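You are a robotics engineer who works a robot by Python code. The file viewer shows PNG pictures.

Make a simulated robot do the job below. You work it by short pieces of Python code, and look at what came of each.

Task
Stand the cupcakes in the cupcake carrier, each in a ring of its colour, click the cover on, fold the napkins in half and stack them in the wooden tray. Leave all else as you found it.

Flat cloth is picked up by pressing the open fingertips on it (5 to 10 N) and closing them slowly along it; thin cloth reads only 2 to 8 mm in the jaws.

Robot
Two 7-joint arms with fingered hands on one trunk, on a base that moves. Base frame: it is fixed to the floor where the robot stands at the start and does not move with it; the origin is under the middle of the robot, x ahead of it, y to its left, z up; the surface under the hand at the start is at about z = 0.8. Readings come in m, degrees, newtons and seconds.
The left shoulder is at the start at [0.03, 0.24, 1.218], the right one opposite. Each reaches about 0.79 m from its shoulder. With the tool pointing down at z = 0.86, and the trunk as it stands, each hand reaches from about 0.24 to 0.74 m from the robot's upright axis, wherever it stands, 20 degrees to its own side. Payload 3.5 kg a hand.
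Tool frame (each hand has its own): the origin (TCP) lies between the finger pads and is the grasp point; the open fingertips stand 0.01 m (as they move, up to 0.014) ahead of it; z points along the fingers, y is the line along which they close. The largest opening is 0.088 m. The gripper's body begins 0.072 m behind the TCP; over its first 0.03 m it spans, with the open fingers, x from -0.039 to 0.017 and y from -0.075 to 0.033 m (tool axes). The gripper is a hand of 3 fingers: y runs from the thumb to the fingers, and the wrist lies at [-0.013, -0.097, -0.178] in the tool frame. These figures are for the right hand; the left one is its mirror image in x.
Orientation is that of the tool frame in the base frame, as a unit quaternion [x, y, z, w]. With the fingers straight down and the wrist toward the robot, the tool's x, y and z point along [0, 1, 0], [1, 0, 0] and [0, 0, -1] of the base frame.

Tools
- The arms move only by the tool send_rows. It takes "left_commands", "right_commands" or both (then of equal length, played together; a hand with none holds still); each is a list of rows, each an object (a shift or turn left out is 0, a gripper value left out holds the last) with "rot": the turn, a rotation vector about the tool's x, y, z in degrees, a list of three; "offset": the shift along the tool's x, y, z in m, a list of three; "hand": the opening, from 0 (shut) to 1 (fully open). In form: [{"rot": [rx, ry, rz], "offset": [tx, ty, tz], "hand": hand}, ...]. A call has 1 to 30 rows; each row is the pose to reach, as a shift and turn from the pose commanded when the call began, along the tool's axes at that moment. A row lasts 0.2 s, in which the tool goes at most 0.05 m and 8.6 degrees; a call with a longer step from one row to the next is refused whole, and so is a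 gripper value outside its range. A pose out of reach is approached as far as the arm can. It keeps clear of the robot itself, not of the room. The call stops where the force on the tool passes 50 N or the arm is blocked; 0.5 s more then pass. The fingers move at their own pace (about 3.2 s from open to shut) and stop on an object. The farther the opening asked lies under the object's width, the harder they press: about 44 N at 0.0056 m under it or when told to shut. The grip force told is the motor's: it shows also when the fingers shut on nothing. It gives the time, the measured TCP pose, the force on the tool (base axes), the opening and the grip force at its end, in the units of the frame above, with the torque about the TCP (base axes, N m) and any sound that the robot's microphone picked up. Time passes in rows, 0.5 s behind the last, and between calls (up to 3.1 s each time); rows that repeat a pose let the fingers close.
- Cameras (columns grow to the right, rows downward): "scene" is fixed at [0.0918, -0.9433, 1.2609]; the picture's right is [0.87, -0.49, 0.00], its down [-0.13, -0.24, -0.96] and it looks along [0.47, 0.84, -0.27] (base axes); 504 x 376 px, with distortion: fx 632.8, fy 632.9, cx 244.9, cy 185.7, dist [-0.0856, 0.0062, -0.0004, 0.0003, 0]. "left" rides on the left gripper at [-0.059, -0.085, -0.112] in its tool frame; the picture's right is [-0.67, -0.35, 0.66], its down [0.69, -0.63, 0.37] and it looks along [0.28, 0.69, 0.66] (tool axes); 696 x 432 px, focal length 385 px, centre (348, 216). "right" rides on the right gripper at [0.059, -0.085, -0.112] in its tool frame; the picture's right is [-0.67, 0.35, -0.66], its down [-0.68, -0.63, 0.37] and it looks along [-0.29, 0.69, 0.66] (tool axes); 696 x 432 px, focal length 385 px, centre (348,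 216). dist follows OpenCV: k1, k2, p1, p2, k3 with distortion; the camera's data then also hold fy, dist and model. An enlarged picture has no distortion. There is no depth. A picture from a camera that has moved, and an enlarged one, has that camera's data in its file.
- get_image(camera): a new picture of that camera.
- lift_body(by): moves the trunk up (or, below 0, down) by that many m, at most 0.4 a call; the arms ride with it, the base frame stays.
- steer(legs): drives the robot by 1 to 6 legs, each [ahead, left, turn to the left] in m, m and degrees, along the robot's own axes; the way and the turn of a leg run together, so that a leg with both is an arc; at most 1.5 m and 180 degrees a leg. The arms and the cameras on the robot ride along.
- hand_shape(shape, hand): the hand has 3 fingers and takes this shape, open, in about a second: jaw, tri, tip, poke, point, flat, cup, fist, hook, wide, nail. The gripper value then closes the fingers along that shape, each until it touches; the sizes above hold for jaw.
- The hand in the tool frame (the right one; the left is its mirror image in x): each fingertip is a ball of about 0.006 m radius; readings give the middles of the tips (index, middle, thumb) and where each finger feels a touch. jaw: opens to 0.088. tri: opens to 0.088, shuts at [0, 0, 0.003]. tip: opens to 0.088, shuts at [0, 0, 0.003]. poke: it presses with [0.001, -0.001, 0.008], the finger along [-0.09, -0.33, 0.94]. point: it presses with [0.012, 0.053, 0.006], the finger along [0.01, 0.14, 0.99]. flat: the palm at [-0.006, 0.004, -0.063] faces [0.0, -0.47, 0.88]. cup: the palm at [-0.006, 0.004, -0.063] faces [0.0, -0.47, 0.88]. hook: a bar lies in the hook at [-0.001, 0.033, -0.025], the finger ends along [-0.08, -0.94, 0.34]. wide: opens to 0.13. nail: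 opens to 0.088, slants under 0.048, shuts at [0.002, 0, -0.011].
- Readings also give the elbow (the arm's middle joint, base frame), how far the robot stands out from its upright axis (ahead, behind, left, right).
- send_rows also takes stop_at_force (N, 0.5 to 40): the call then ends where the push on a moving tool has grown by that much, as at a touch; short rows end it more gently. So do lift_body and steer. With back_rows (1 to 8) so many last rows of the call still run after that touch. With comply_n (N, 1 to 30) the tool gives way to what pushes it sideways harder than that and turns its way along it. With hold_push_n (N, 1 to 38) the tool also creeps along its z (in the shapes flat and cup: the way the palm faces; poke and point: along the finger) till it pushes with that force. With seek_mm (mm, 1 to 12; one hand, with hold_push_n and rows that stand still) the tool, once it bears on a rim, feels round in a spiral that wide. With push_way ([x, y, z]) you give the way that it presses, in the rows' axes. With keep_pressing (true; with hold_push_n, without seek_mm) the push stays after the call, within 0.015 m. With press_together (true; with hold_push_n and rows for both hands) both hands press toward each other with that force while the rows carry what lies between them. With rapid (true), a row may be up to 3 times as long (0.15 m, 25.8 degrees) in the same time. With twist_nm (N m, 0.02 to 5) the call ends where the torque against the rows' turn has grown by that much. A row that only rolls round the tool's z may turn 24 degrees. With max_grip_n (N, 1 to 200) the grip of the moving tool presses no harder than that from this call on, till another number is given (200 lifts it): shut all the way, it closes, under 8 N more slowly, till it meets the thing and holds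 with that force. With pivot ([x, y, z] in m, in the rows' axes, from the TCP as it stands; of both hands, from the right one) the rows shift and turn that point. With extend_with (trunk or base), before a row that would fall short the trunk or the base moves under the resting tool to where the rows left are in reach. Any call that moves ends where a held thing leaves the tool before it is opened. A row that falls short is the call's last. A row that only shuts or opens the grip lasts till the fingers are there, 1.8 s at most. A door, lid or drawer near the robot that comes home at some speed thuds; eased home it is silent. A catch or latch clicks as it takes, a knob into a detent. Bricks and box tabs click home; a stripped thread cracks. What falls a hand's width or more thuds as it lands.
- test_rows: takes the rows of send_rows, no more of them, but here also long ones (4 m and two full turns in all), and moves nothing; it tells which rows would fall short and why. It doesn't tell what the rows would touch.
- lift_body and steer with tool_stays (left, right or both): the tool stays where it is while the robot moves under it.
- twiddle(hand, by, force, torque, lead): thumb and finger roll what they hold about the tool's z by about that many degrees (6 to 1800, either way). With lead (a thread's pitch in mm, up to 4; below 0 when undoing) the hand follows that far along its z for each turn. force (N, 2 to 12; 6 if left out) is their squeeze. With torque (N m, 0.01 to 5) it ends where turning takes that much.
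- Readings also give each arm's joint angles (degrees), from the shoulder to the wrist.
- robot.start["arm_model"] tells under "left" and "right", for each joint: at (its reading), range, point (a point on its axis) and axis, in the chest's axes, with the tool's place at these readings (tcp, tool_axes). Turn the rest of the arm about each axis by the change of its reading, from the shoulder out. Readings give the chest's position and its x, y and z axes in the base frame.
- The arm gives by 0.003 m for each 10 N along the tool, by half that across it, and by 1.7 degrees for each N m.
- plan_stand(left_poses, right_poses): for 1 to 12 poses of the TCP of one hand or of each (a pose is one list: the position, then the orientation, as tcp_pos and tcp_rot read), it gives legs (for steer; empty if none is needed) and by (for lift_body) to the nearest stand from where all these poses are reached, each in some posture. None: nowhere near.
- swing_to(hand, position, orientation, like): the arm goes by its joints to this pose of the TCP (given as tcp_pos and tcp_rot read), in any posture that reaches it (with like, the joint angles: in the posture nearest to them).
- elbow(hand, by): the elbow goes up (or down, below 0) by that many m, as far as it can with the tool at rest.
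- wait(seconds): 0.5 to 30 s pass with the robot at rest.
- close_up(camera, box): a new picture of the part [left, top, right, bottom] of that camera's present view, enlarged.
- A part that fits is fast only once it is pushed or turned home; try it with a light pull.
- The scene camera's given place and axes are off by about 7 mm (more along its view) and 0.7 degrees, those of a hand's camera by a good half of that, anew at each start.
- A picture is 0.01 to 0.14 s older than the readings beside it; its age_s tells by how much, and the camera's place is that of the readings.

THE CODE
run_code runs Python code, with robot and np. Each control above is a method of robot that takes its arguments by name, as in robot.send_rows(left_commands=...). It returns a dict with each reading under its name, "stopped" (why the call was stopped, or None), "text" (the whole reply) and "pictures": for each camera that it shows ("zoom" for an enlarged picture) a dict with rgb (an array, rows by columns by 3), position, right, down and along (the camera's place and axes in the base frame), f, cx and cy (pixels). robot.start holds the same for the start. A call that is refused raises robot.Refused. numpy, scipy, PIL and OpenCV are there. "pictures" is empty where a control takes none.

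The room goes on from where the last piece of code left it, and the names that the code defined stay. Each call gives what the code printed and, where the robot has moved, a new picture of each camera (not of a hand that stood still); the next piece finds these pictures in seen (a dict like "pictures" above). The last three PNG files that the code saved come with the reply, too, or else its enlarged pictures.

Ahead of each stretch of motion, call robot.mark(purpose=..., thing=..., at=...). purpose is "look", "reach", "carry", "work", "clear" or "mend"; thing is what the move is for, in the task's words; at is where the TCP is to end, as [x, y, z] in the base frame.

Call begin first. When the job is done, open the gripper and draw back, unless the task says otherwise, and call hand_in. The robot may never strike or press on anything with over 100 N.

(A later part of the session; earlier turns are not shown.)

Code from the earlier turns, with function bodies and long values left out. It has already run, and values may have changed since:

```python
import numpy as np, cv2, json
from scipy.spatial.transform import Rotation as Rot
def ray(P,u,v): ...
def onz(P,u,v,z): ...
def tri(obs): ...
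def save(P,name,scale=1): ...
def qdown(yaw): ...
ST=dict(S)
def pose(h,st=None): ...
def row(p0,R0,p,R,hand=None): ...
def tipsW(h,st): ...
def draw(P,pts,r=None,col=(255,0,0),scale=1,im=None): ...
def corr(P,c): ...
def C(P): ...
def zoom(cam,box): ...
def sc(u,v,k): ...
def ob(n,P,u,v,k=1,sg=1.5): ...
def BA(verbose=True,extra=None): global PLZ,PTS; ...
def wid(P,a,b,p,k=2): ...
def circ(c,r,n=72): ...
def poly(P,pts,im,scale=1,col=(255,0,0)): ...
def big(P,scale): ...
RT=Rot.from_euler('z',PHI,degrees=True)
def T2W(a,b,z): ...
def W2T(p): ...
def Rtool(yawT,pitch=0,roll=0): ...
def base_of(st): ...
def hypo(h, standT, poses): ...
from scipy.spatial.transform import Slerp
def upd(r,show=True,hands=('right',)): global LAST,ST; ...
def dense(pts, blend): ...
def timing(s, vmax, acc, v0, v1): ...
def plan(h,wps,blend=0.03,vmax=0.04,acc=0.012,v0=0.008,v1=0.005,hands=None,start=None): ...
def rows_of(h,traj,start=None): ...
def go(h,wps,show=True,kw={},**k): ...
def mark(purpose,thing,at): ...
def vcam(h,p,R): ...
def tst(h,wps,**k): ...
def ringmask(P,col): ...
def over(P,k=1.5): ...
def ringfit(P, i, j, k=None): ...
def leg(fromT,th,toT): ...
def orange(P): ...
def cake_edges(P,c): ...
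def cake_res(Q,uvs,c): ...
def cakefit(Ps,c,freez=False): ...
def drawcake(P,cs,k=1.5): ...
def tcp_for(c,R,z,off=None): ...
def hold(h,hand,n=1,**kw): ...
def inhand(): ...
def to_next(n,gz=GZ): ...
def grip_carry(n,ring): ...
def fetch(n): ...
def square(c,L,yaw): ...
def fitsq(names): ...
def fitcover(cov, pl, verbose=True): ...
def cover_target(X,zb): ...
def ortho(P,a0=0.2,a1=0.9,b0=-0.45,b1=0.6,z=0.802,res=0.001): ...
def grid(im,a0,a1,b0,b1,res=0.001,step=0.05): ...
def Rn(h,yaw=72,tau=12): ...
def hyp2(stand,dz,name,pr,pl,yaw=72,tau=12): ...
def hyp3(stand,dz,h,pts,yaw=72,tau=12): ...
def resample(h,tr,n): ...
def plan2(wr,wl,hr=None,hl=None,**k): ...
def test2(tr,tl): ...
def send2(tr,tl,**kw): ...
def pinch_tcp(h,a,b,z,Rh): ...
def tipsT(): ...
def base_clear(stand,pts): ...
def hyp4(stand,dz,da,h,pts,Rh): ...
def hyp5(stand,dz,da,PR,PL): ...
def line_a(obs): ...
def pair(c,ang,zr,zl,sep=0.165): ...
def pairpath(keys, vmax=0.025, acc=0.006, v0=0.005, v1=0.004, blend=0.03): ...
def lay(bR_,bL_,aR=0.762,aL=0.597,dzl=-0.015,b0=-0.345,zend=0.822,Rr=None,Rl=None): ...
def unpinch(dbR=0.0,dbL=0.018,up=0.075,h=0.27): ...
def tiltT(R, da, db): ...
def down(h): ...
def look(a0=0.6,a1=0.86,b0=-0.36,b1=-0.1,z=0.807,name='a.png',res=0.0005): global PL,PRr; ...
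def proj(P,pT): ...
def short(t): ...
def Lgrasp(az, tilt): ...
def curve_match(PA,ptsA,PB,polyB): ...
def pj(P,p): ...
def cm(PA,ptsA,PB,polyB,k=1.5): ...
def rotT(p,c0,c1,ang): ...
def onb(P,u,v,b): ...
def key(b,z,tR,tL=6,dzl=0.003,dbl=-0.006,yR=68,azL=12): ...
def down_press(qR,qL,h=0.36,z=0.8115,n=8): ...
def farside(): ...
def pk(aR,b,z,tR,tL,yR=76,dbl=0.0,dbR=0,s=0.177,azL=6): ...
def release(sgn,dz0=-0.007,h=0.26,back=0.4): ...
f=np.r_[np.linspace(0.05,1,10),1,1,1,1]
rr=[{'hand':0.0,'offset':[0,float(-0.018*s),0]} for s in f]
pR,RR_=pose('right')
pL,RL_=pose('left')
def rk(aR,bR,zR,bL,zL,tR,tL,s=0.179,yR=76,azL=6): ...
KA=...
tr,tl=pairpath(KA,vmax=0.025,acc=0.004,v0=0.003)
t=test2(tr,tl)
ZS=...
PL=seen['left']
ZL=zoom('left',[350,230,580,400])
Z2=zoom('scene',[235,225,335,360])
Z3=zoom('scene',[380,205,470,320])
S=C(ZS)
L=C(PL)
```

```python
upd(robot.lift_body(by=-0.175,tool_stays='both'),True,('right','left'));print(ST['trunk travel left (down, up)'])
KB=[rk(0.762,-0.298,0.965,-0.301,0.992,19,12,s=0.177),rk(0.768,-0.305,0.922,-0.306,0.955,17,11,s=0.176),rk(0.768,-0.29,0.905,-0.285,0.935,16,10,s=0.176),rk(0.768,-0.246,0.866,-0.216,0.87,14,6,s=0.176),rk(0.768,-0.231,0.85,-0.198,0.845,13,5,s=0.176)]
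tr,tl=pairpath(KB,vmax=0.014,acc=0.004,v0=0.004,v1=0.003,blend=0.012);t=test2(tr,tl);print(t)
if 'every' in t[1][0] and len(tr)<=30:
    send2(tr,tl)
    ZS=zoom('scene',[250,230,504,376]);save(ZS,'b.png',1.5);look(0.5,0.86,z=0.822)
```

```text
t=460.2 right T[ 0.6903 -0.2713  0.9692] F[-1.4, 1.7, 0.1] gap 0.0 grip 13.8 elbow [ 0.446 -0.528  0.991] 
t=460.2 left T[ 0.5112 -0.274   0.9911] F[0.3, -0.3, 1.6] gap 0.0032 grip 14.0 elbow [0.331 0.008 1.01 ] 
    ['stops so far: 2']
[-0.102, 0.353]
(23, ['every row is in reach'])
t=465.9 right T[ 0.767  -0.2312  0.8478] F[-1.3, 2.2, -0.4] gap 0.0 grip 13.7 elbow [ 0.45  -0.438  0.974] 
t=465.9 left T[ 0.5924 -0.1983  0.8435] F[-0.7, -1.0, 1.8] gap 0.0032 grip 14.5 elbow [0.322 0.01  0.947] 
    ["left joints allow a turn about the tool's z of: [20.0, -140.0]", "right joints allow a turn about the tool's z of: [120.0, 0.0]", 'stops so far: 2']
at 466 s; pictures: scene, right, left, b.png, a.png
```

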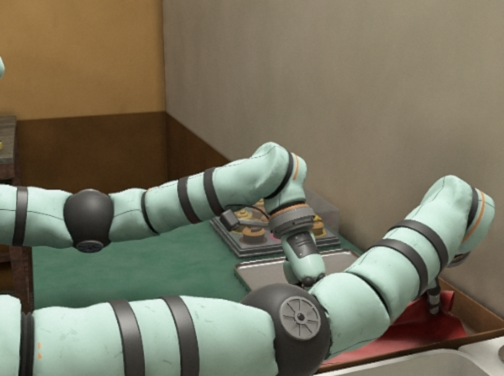

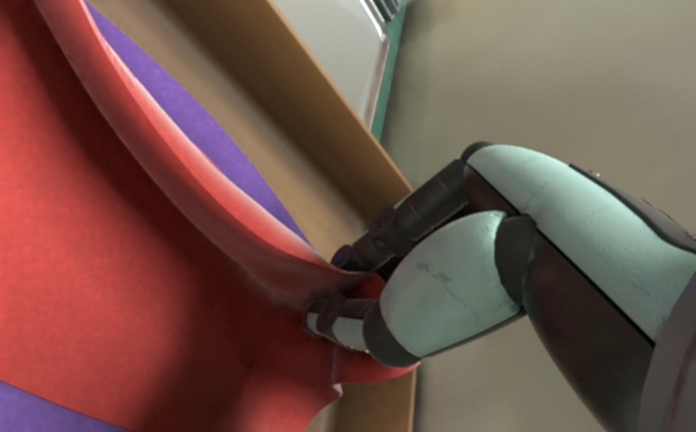

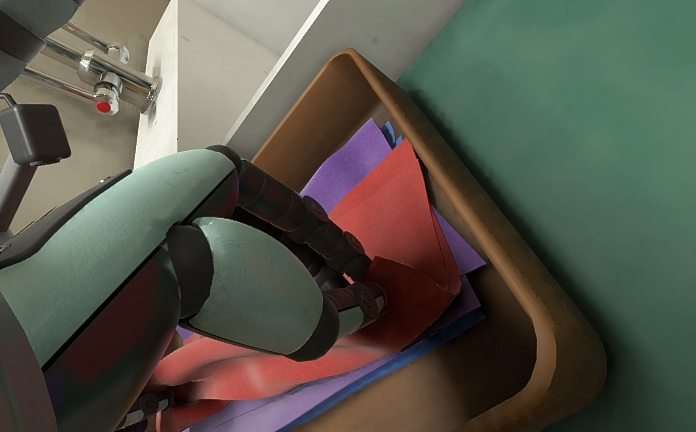

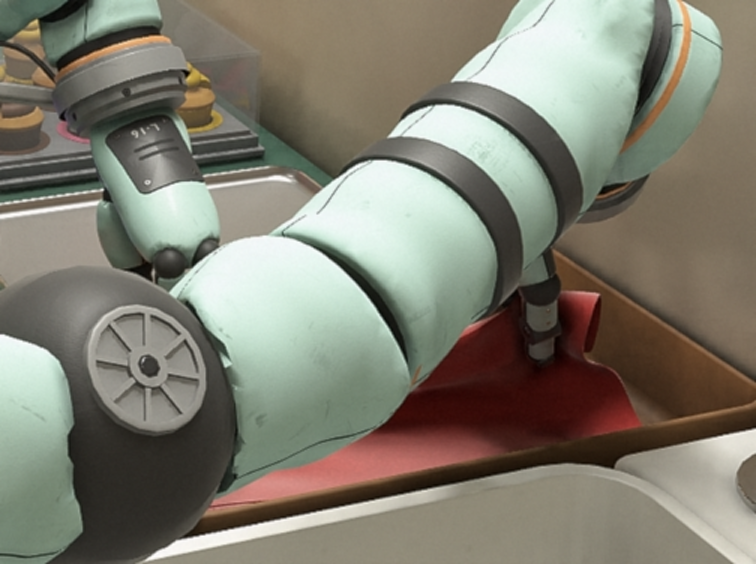

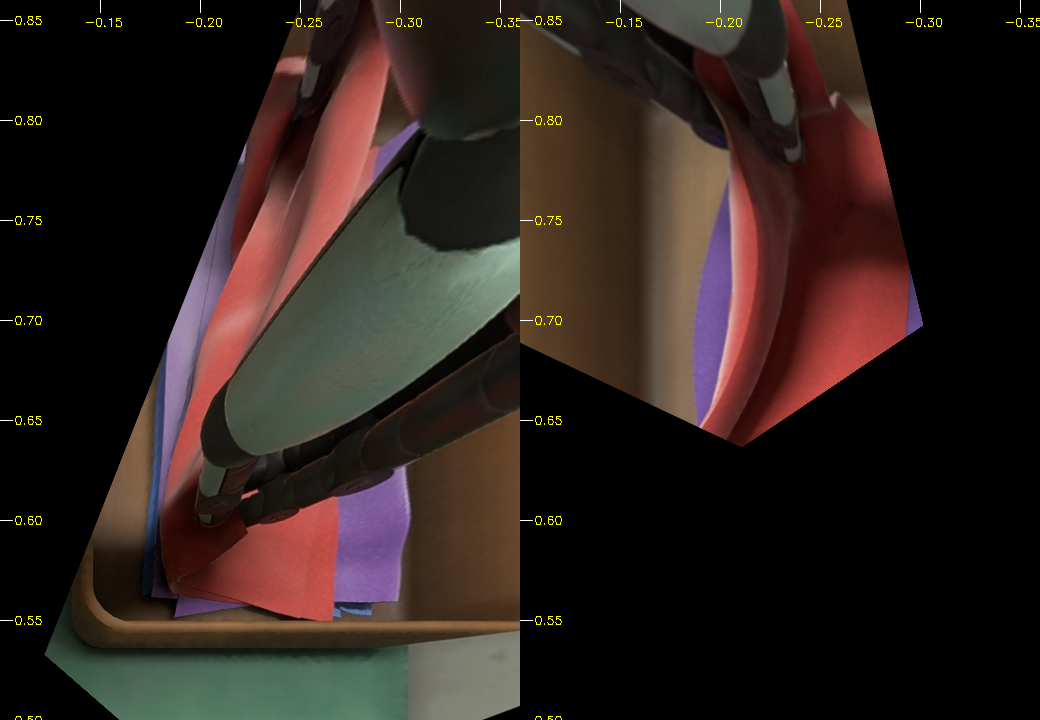

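```python
ZL=zoom('left',[340,100,520,380]);save(ZL,'a.png',1.5);save(zoom('left',[130,310,420,432]),'b.png',1.5);save(zoom('right',[200,230,440,432]),'c.png',1.5)
```

```text
at 466 s; pictures: a.png, b.png, c.png
```

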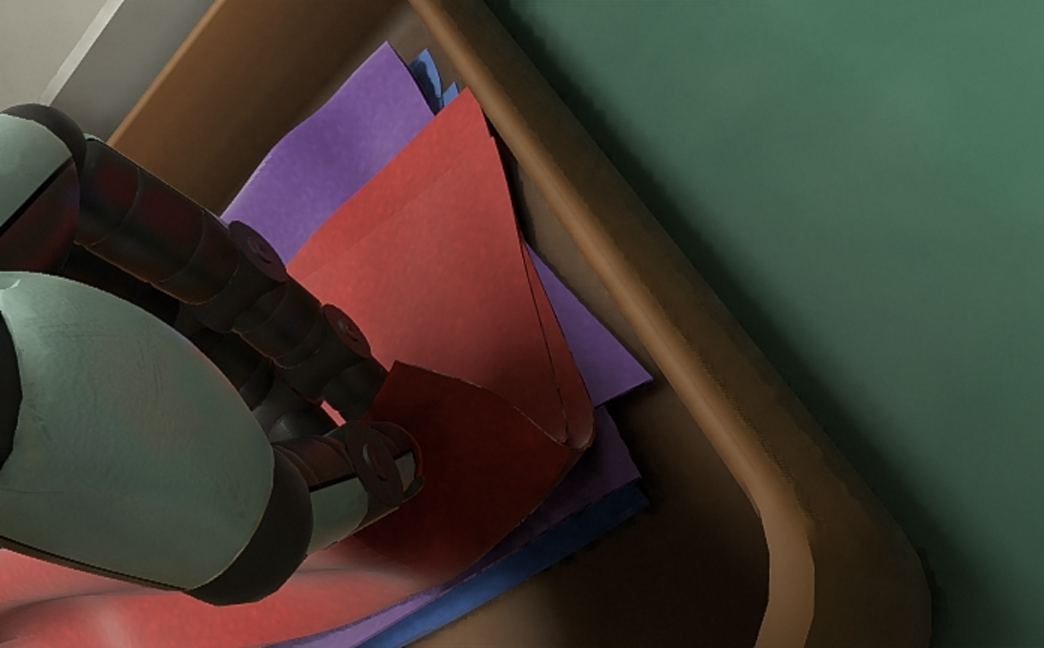

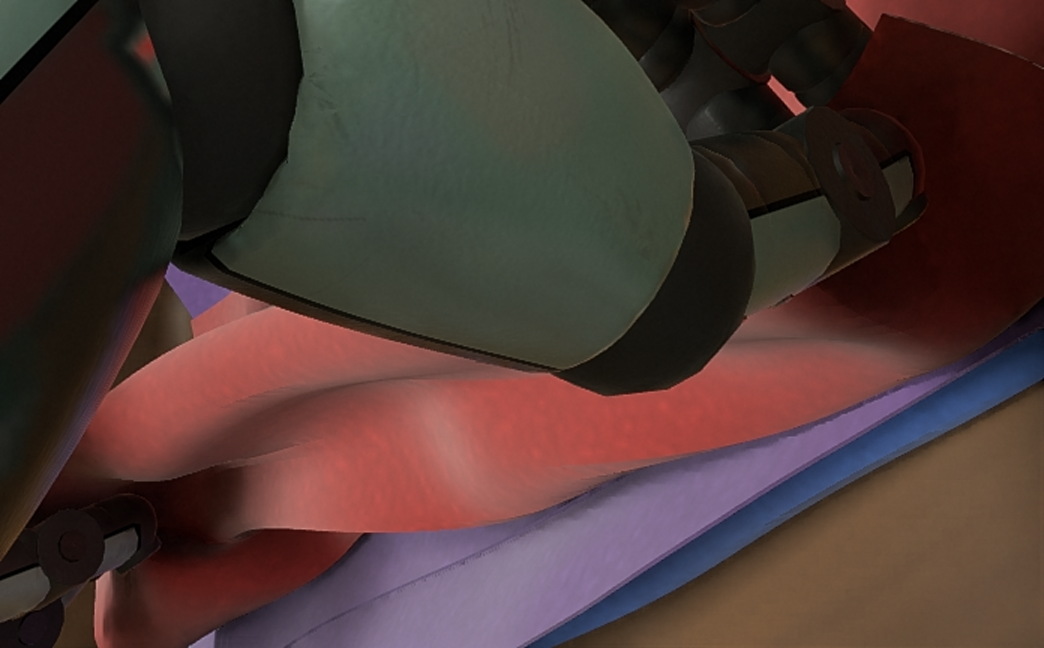

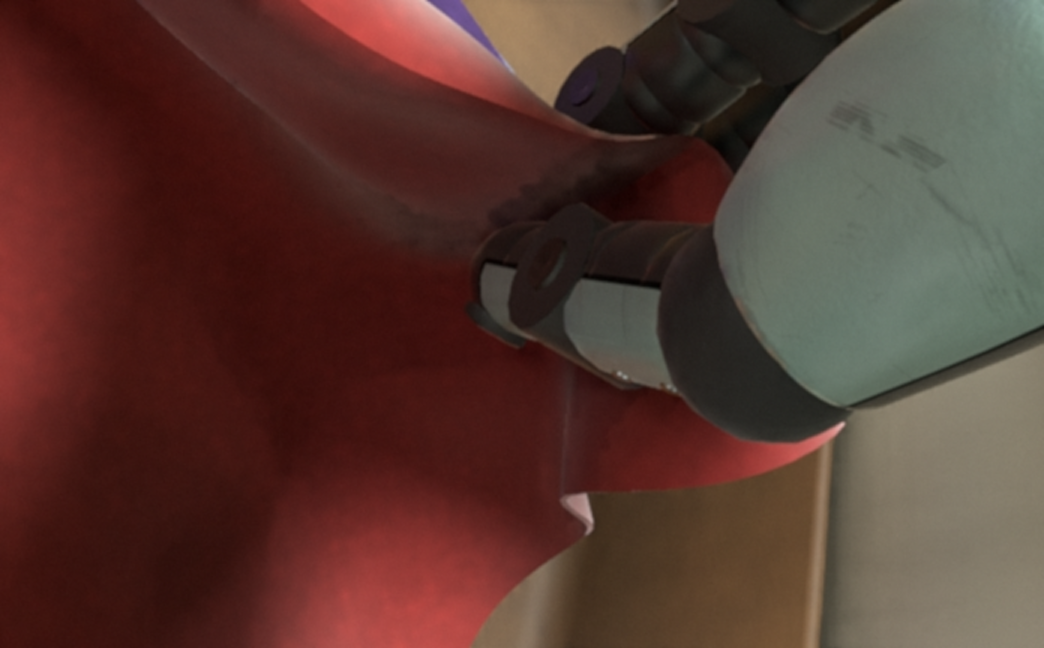

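```python
for tL in(14,18,22,26):
    KC=[rk(0.768,-0.255,0.9,-0.235,0.915,15,8,s=0.176),rk(0.772,-0.30,0.955,-0.295,0.985,19,tL-4,s=0.176),rk(0.774,-0.342,0.955,-0.347,0.988,19,tL,s=0.176),rk(0.774,-0.345,0.926,-0.35,0.963,18,tL,s=0.176)]
    KD=[rk(0.774,-0.31,0.905,-0.30,0.935,17,tL-4,s=0.176),rk(0.774,-0.25,0.873,-0.225,0.886,15,8,s=0.176),rk(0.774,-0.216,0.85,-0.18,0.846,14,5,s=0.176)]
    tr,tl=pairpath(KC+KD,vmax=0.025,acc=0.006,blend=0.015);t=test2(tr,tl);print(tL,t)
    if 'every' in t[1][0]:break
```

```text
14 (22, ["left hand would fall short: row 9, 10, 11, 12, 13 (row 9: the arm would meet the robot's body; short by 0.008 m and 0.0 degrees; another posture of the arm reaches the last pose; with extend_with the robot looks for a place from which the rows are in reach)"])
18 (22, ["left hand would fall short: row 10, 11, 12 (row 10: the arm would meet the robot's body; short by 0.011 m and 1.0 degrees; another posture of the arm reaches the last pose; with extend_with the robot looks for a place from which the rows are in reach)"])
22 (22, ['every row is in reach'])
at 466 s; pictures: scene
```

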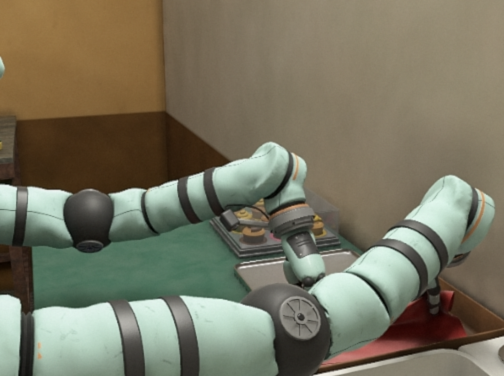

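```python
tr,tl=pairpath(KC,vmax=0.018,acc=0.004,v0=0.004,v1=0.003,blend=0.02);t=test2(tr,tl);print(t)
if 'every' in t[1][0]:
    mark('mend','red napkin',T2W(0.774,-0.216,0.845))
    send2(tr,tl)
    ZS=zoom('scene',[280,190,504,376]);save(ZS,'b.png',1.5)
```

```text
(18, ['every row is in reach'])
t=471.2 right T[ 0.7745 -0.3447  0.9262] F[-0.9, 0.9, 0.4] gap 0.0 grip 14.7 elbow [ 0.449 -0.518  0.986] 
t=471.2 left T[ 0.5983 -0.3505  0.9631] F[0.7, -0.5, 1.3] gap 0.0032 grip 14.2 elbow [ 0.323 -0.067  1.071] 
    ["left joints allow a turn about the tool's z of: [0.0, -60.0]", "right joints allow a turn about the tool's z of: [60.0, -10.0]", 'stops so far: 2']
at 471 s; pictures: scene, right, left, b.png
```

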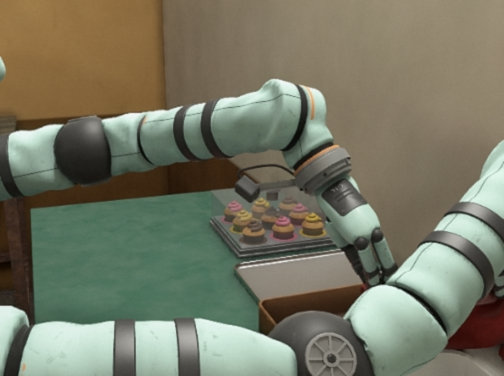

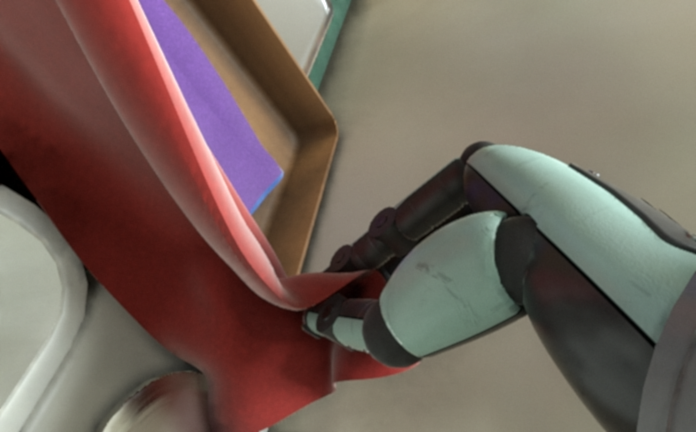

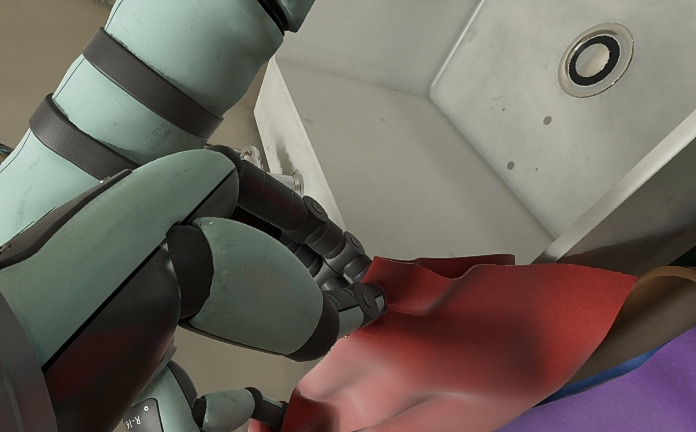

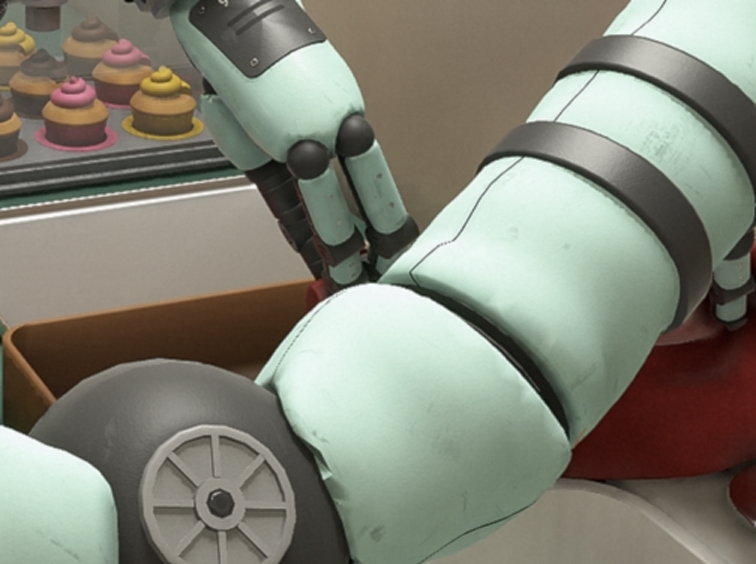

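```python
tr,tl=pairpath(KD,vmax=0.012,acc=0.003,v0=0.003,v1=0.003,blend=0.02);t=test2(tr,tl);print(t)
if 'every' in t[1][0]:
    send2(tr,tl)
    ZS=zoom('scene',[250,230,504,376]);save(ZS,'b.png',1.5);look(0.5,0.86,z=0.822);save(zoom('left',[300,60,520,380]),'c.png',1.5)
```

```text
(21, ['every row is in reach'])
t=476.7 right T[ 0.7757 -0.2153  0.8496] F[-3.0, -0.2, 0.5] gap 0.0 grip 14.1 elbow [ 0.45  -0.413  0.988] 
t=476.7 left T[ 0.5971 -0.1792  0.8468] F[0.1, -0.7, 1.6] gap 0.0032 grip 14.6 elbow [0.325 0.049 0.997] 
    ["left joints allow a turn about the tool's z of: [10.0, -150.0]", "right joints allow a turn about the tool's z of: [120.0, 0.0]", 'stops so far: 2']
at 477 s; pictures: scene, right, left, b.png, a.png, c.png
```

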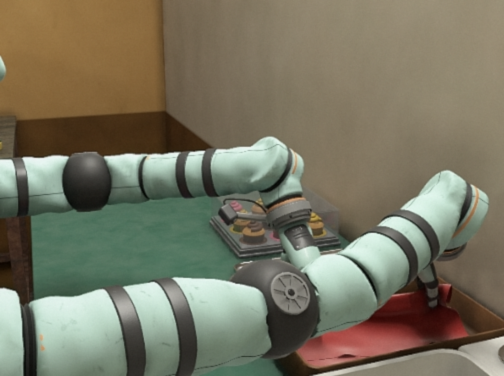

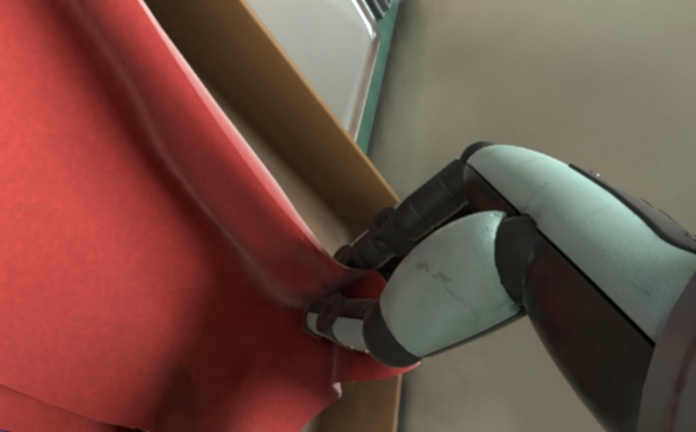

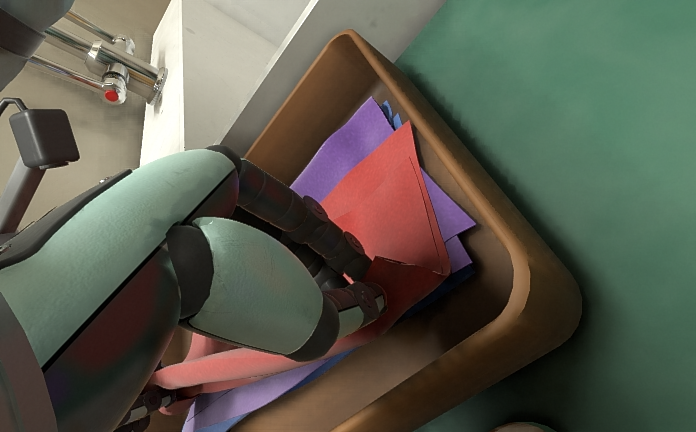

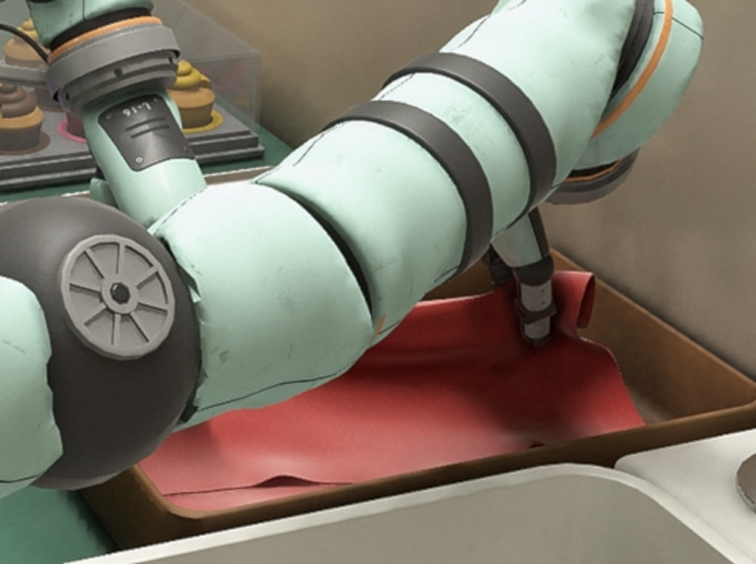

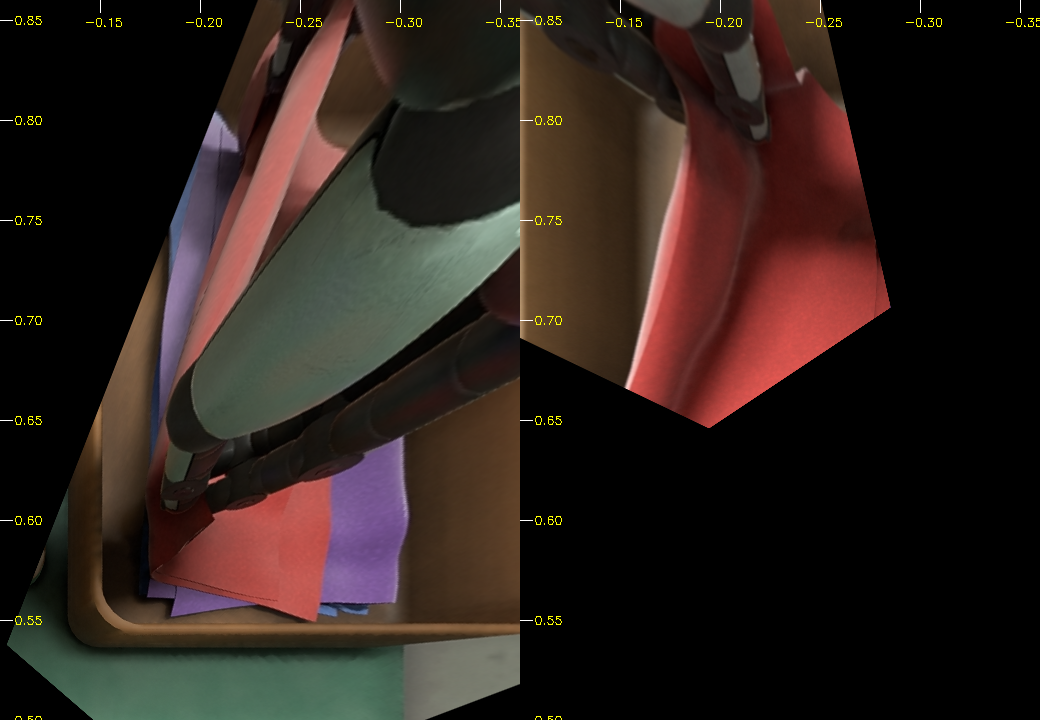

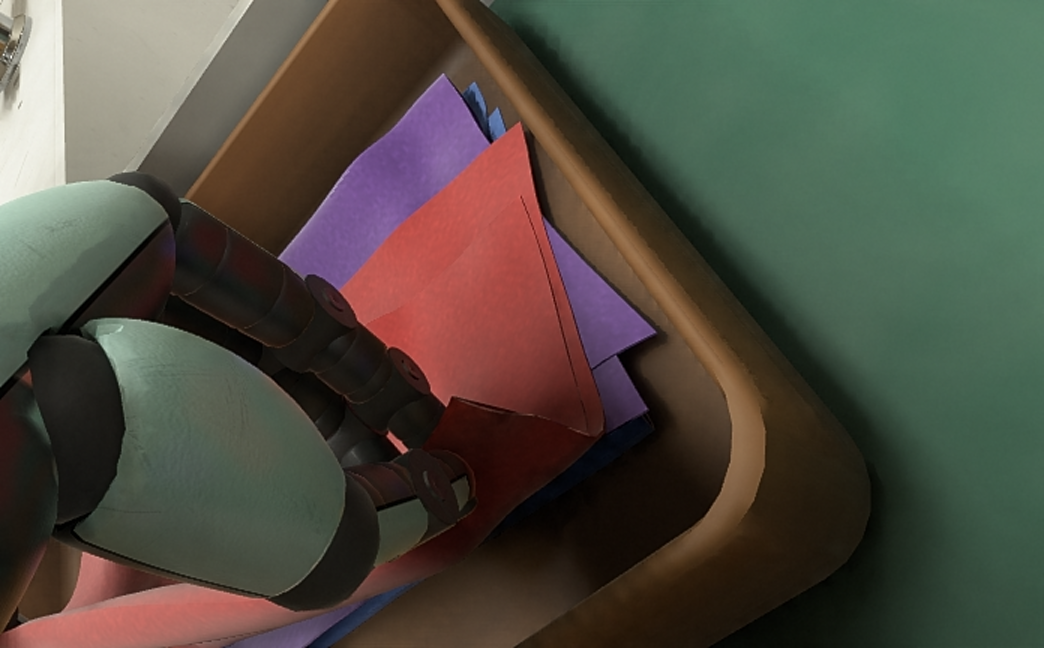

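```python
for tL in(16,19,22):
    KE=[rk(0.774,-0.245,0.89,-0.225,0.90,15,8,s=0.176),rk(0.774,-0.275,0.94,-0.27,0.972,17,tL-4,s=0.176),rk(0.774,-0.312,0.94,-0.319,0.972,17,tL,s=0.176),rk(0.774,-0.313,0.92,-0.32,0.942,17,tL,s=0.176)]
    KF=[rk(0.774,-0.275,0.882,-0.268,0.888,15,tL-6,s=0.176),rk(0.774,-0.238,0.846,-0.216,0.836,14,5,s=0.177)]
    tr,tl=pairpath(KE+KF,vmax=0.016,acc=0.004,v0=0.004,v1=0.003,blend=0.008);t=test2(tr,tl);print(tL,t)
    if 'every' in t[1][0]:break
if 'every' in t[1][0]:
    mark('mend','red napkin',KF[-1][0])
    tr,tl=pairpath(KE,vmax=0.018,acc=0.004,v0=0.004,v1=0.003,blend=0.01);send2(tr,tl)
    save(zoom('scene',[280,190,504,376]),'b.png',1.5)
```

```text
16 (27, ['every row is in reach'])
t=481.2 right T[ 0.7722 -0.3138  0.9197] F[-0.9, 1.6, 2.0] gap 0.0 grip 14.1 elbow [ 0.45  -0.5    0.988] 
t=481.2 left T[ 0.5981 -0.32    0.942 ] F[0.4, 0.5, 2.4] gap 0.0032 grip 13.9 elbow [ 0.327 -0.05   1.061] 
    ["left joints allow a turn about the tool's z of: [0.0, -80.0]", "right joints allow a turn about the tool's z of: [60.0, -10.0]", 'stops so far: 2']
at 481 s; pictures: scene, right, left, b.png
```

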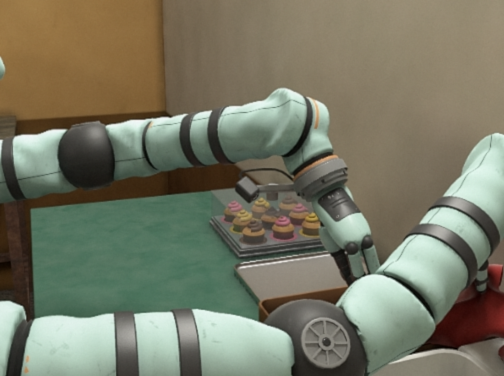

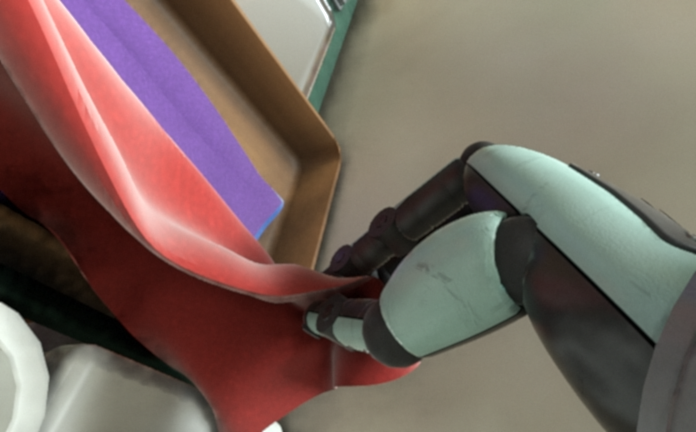

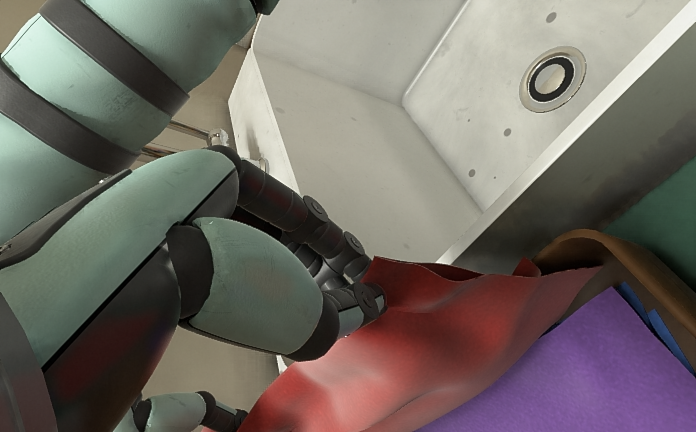

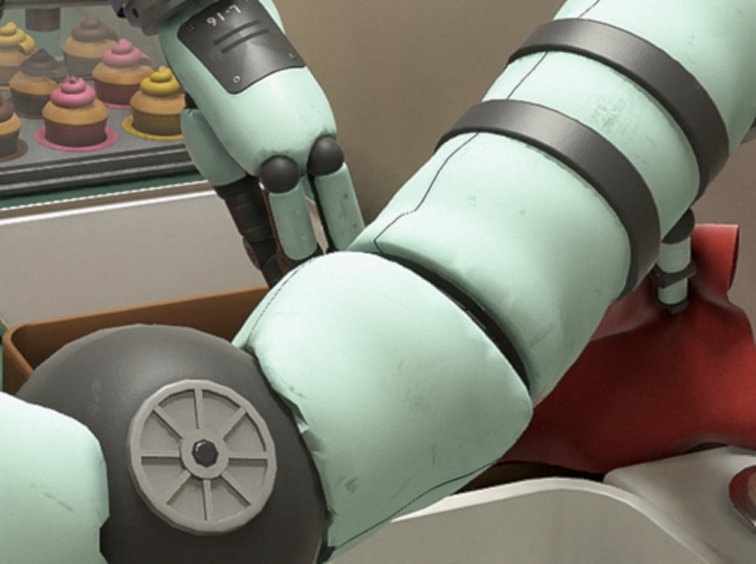

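```python
tr,tl=pairpath(KF,vmax=0.012,acc=0.003,v0=0.003,v1=0.003,blend=0.01);t=test2(tr,tl);print(t)
if 'every' in t[1][0]:
    send2(tr,tl)
    ZS=zoom('scene',[250,230,504,376]);save(ZS,'b.png',1.5);look(0.5,0.86,z=0.822);save(zoom('left',[300,60,520,380]),'c.png',1.5)
```

```text
(16, ['every row is in reach'])
t=485.4 right T[ 0.7746 -0.2385  0.8456] F[-0.8, 1.1, 0.8] gap 0.0 grip 14.7 elbow [ 0.451 -0.44   0.972] 
t=485.4 left T[ 0.5962 -0.2149  0.8365] F[0.4, -0.4, 1.3] gap 0.0032 grip 14.0 elbow [0.329 0.02  0.993] 
    ["left joints allow a turn about the tool's z of: [10.0, -130.0]", "right joints allow a turn about the tool's z of: [110.0, 0.0]", 'stops so far: 2']
at 485 s; pictures: scene, right, left, b.png, a.png, c.png
```

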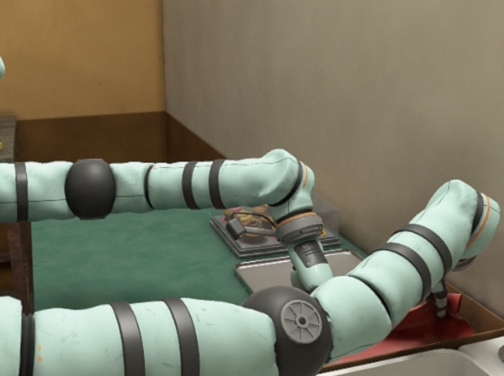

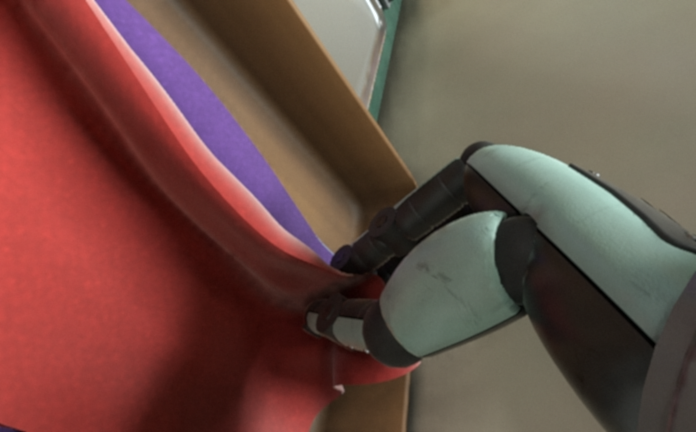

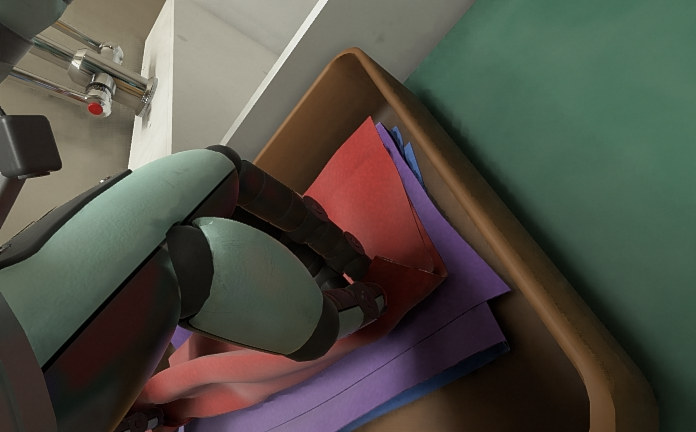

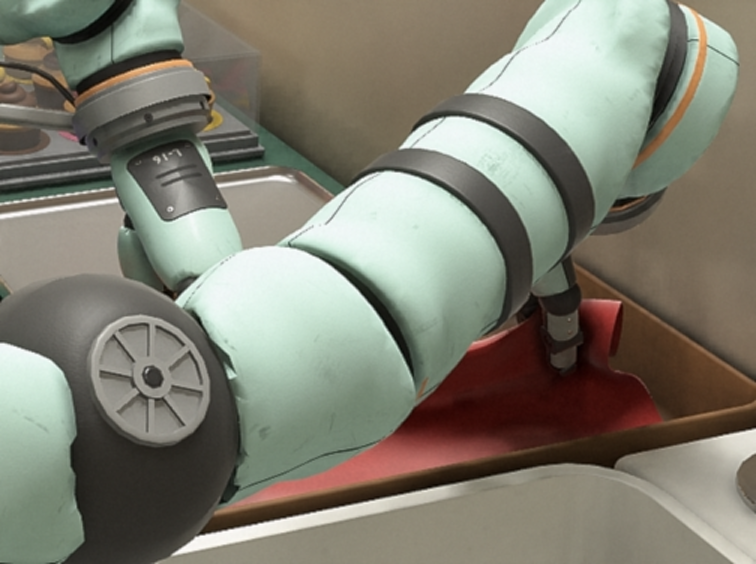

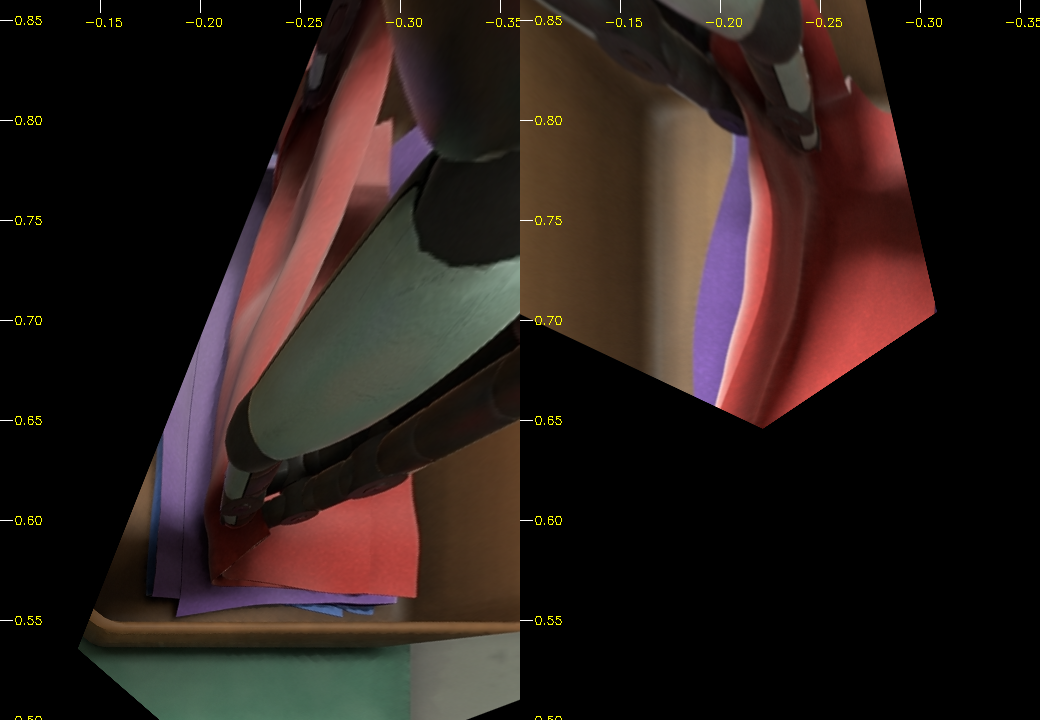

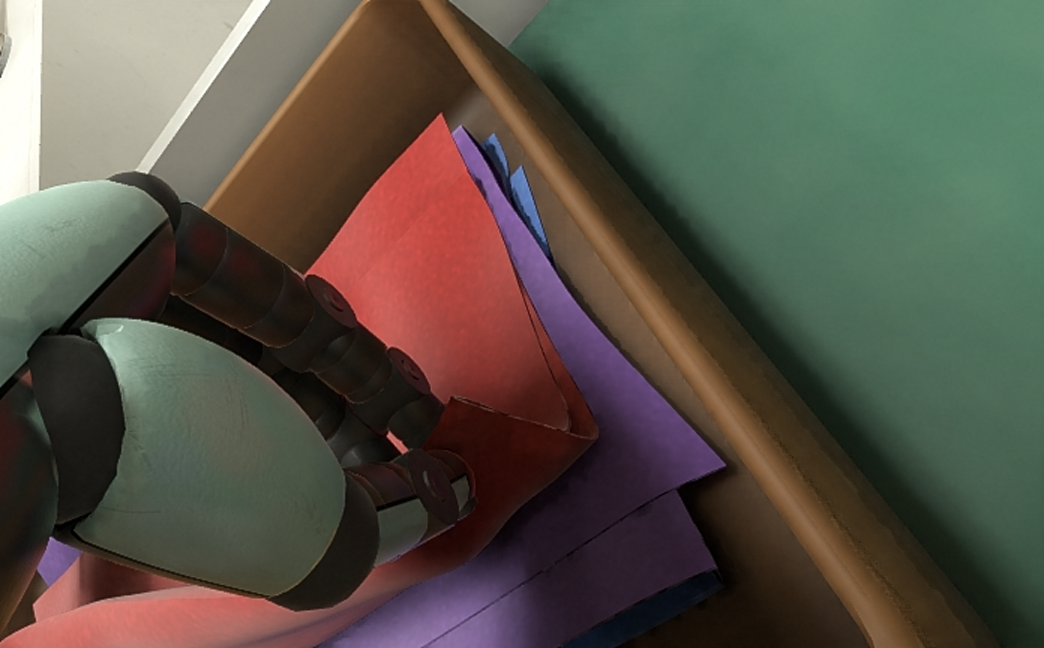

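```python
pR,RR_=pose('right');pL,RL_=pose('left')
R2,L2=tiltT(RR_,0,14),tiltT(RL_,0,12)
eR,eL=T2W(0.7745,-0.227,0.841),T2W(0.5965,-0.203,0.83)
tr,tl=pairpath([(eR,R2,eL,L2)],vmax=0.014,acc=0.005,v0=0.005,v1=0.004)
for db,dz in[(0,0),(0,0),(0.001,0),(0.003,0),(0.006,0),(0.010,0.001),(0.015,0.002),(0.02,0.004),(0.025,0.008),(0.029,0.014),(0.032,0.023),(0.033,0.035),(0.032,0.05),(0.028,0.065),(0.024,0.075),(0.022,0.08)]:
    k=max(0,dz-0.03)
    s=min(1,k/0.05);Ra=Slerp([0,1],Rot.concatenate([R2,tiltT(RR_,0,4)]))(s);La=Slerp([0,1],Rot.concatenate([L2,RL_]))(s)
    tr.append((eR+T2W(-0.6*k,db,dz),Ra,0.36));tl.append((eL+T2W(-0.5*k,db*0.75,dz),La,0.27))
t=test2(tr,tl);print(t)
if 'every' in t[1][0]:
    mark('clear','red napkin',tr[-1][0])
    send2(tr,tl)
    ZS=zoom('scene',[250,230,504,376]);save(ZS,'b.png',1.5);look(0.5,0.86,z=0.822)
```

```text
(21, ['right hand would fall short: row 8, 9, 10, 11, 12, 13, 14, 15, 16, 17 (row 8: the arm is stretched; short by 0.003 m and 0.0 degrees; another posture of the arm reaches the last pose; with extend_with the robot looks for a place from which the rows are in reach)'])
at 485 s; pictures: scene
```

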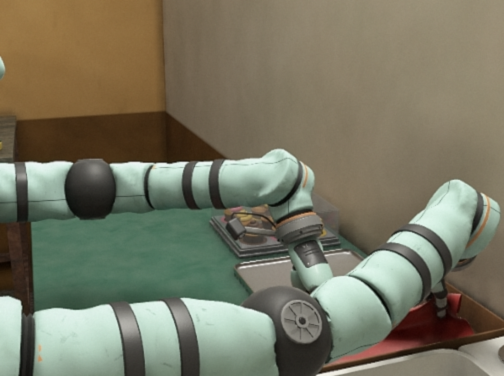

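```python
import inspect
PL=robot.get_image(camera='left')['pictures']['left'];PL['cam']='left'
PRr=robot.get_image(camera='right')['pictures']['right'];PRr['cam']='right'
save(PL,'l.png',1.5);save(PRr,'r.png',1.5)
Z=zoom('scene',[250,200,504,376]);save(Z,'z.png',1)
tipsT()
print(W2T(pose('right')[0]),W2T(pose('left')[0]))
for h in ('right','left'):
    R=pose(h)[1];print(h,(RT.inv()*R).as_matrix().round(2).T.tolist())
print(ST['right_finger_gap'],ST['left_finger_gap'],W2T(ST['right_elbow']),W2T(ST['left_elbow']))
```

```text
right [[0.7689, -0.2415, 0.8435], [0.7844, -0.2441, 0.8469], [0.7721, -0.2534, 0.8437]]
left [[0.5928, -0.2223, 0.8332], [0.6059, -0.2184, 0.8331], [0.5948, -0.2102, 0.8359]]
[ 0.7746 -0.2385  0.8456] [ 0.5962 -0.2149  0.8365]
right [[-0.94, 0.24, -0.24], [0.23, 0.97, 0.06], [0.25, -0.0, -0.97]]
left [[0.99, 0.1, 0.09], [0.1, -0.99, -0.0], [0.08, 0.01, -1.0]]
0.0 0.0032 [ 0.4506 -0.4398  0.972 ] [0.3292 0.0205 0.993 ]
at 485 s; pictures: l.png, r.png, z.png
```

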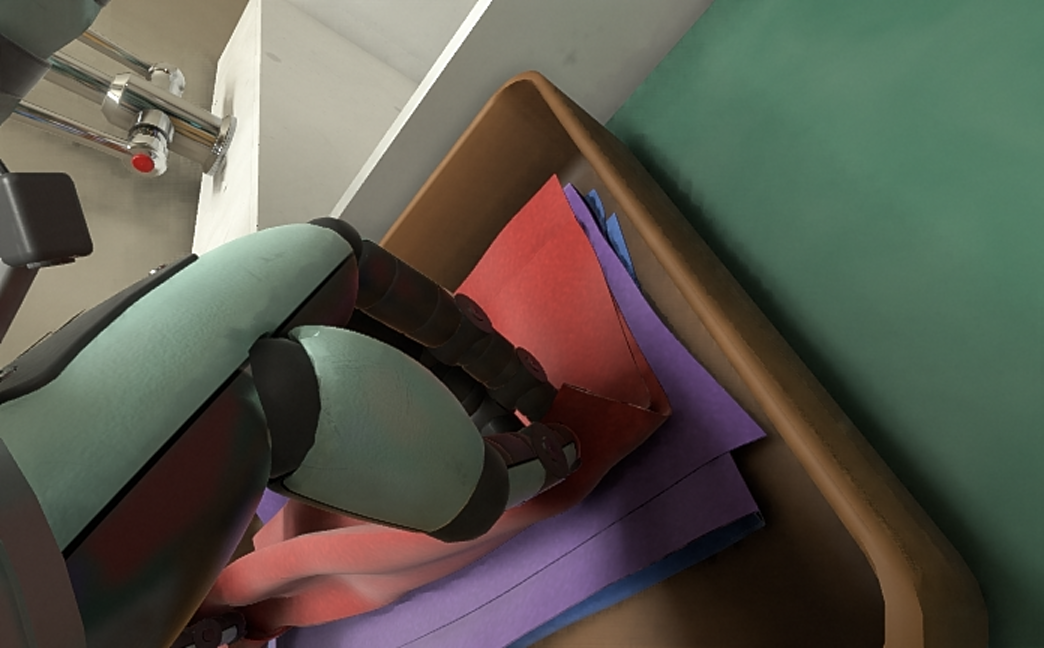

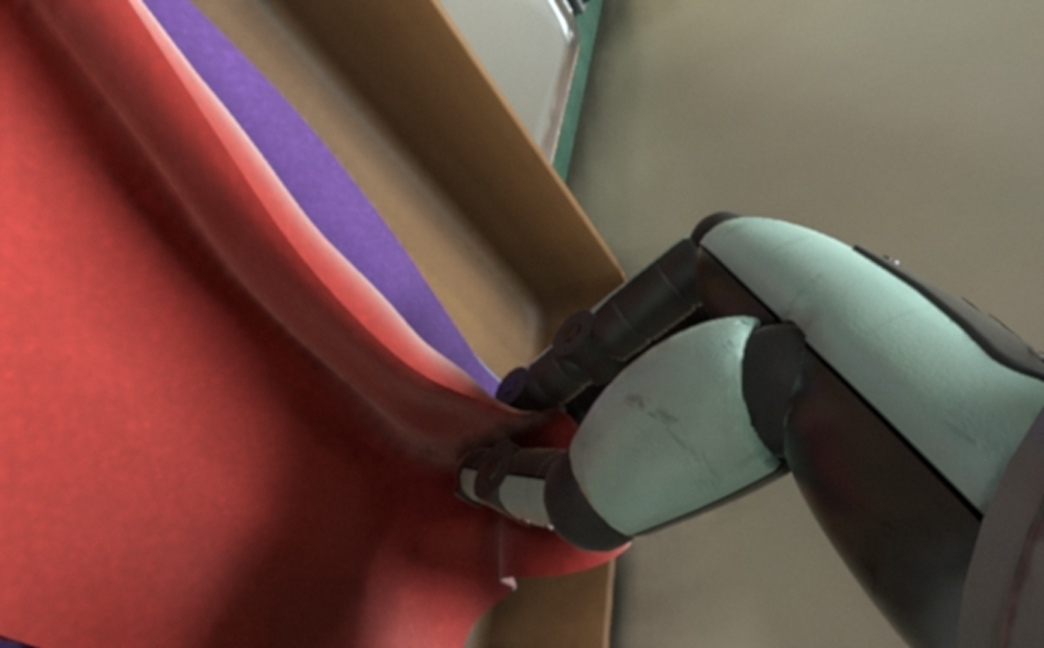

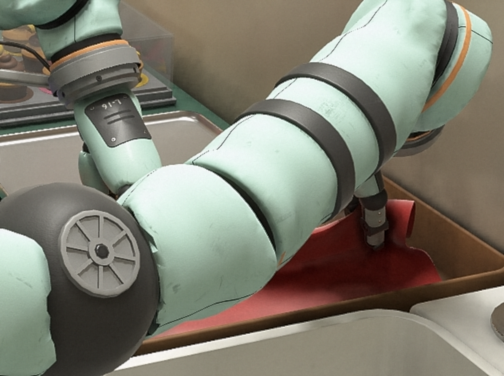

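```python
pR,RR_=pose('right');pL,RL_=pose('left')
def mkrel(da,db,dbl=12):
    R2=tiltT(RR_,da,db);L2=tiltT(RL_,0,dbl)
    eR=T2W(0.7745,-0.228,0.841);eL=T2W(0.5965,-0.204,0.831)
    tr,tl=pairpath([(eR,R2,eL,L2)],vmax=0.012,acc=0.004,v0=0.003,v1=0.002)
    for d,dz in[(0.001,0),(0.003,0),(0.007,0.001),(0.012,0.003),(0.018,0.007),(0.024,0.014),(0.029,0.024),(0.032,0.037),(0.033,0.052),(0.033,0.067),(0.033,0.08)]:
        tr.append((eR+T2W(-max(0,dz-0.014)*0.55,d,dz),R2,0.36));tl.append((eL+T2W(-max(0,dz-0.03)*0.15,d*0.75,dz),L2,0.27))
    return tr,tl
for da,db in[(4,10),(6,10),(5,14),(8,14)]:
    tr,tl=mkrel(da,db);print(da,db,test2(tr,tl))
print(T2W(0,0,0),T2W(1,0,0))
```

```text
4 10 (16, ['every row is in reach'])
6 10 (16, ['every row is in reach'])
5 14 (17, ['every row is in reach'])
8 14 (17, ['every row is in reach'])
[0. 0. 0.] [ 0.9815 -0.1917  0.    ]
at 485 s; pictures: scene
```

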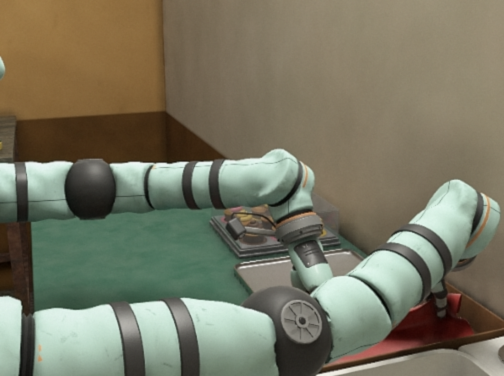

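```python
tr,tl=mkrel(5,14)
mark('clear','red napkin',tr[-1][0])
r=send2(tr,tl)
tipsT()
look(0.52,0.86,-0.36,-0.1,z=0.825,res=0.0006)
save(PL,'l.png',1.5);save(PRr,'r.png',1.5)
```

```text
t=490.6 right T[ 0.7371 -0.1952  0.9215] F[-0.3, 1.2, 1.8] gap 0.032 grip 0.0 elbow [ 0.451 -0.416  1.004] 
t=490.6 left T[ 0.5894 -0.1794  0.9106] F[-0.5, -0.2, 0.2] gap 0.0244 grip 0.0 elbow [0.319 0.073 1.004] 
    ["left joints allow a turn about the tool's z of: [20.0, -140.0]", "right joints allow a turn about the tool's z of: [70.0, -10.0]", 'stops so far: 2']
right [[0.7384, -0.1741, 0.9126], [0.7521, -0.1769, 0.919], [0.7321, -0.2174, 0.9224]]
left [[0.5863, -0.1997, 0.9096], [0.6019, -0.1965, 0.9115], [0.5887, -0.1616, 0.9047]]
at 491 s; pictures: scene, right, left, a.png, l.png, r.png
```

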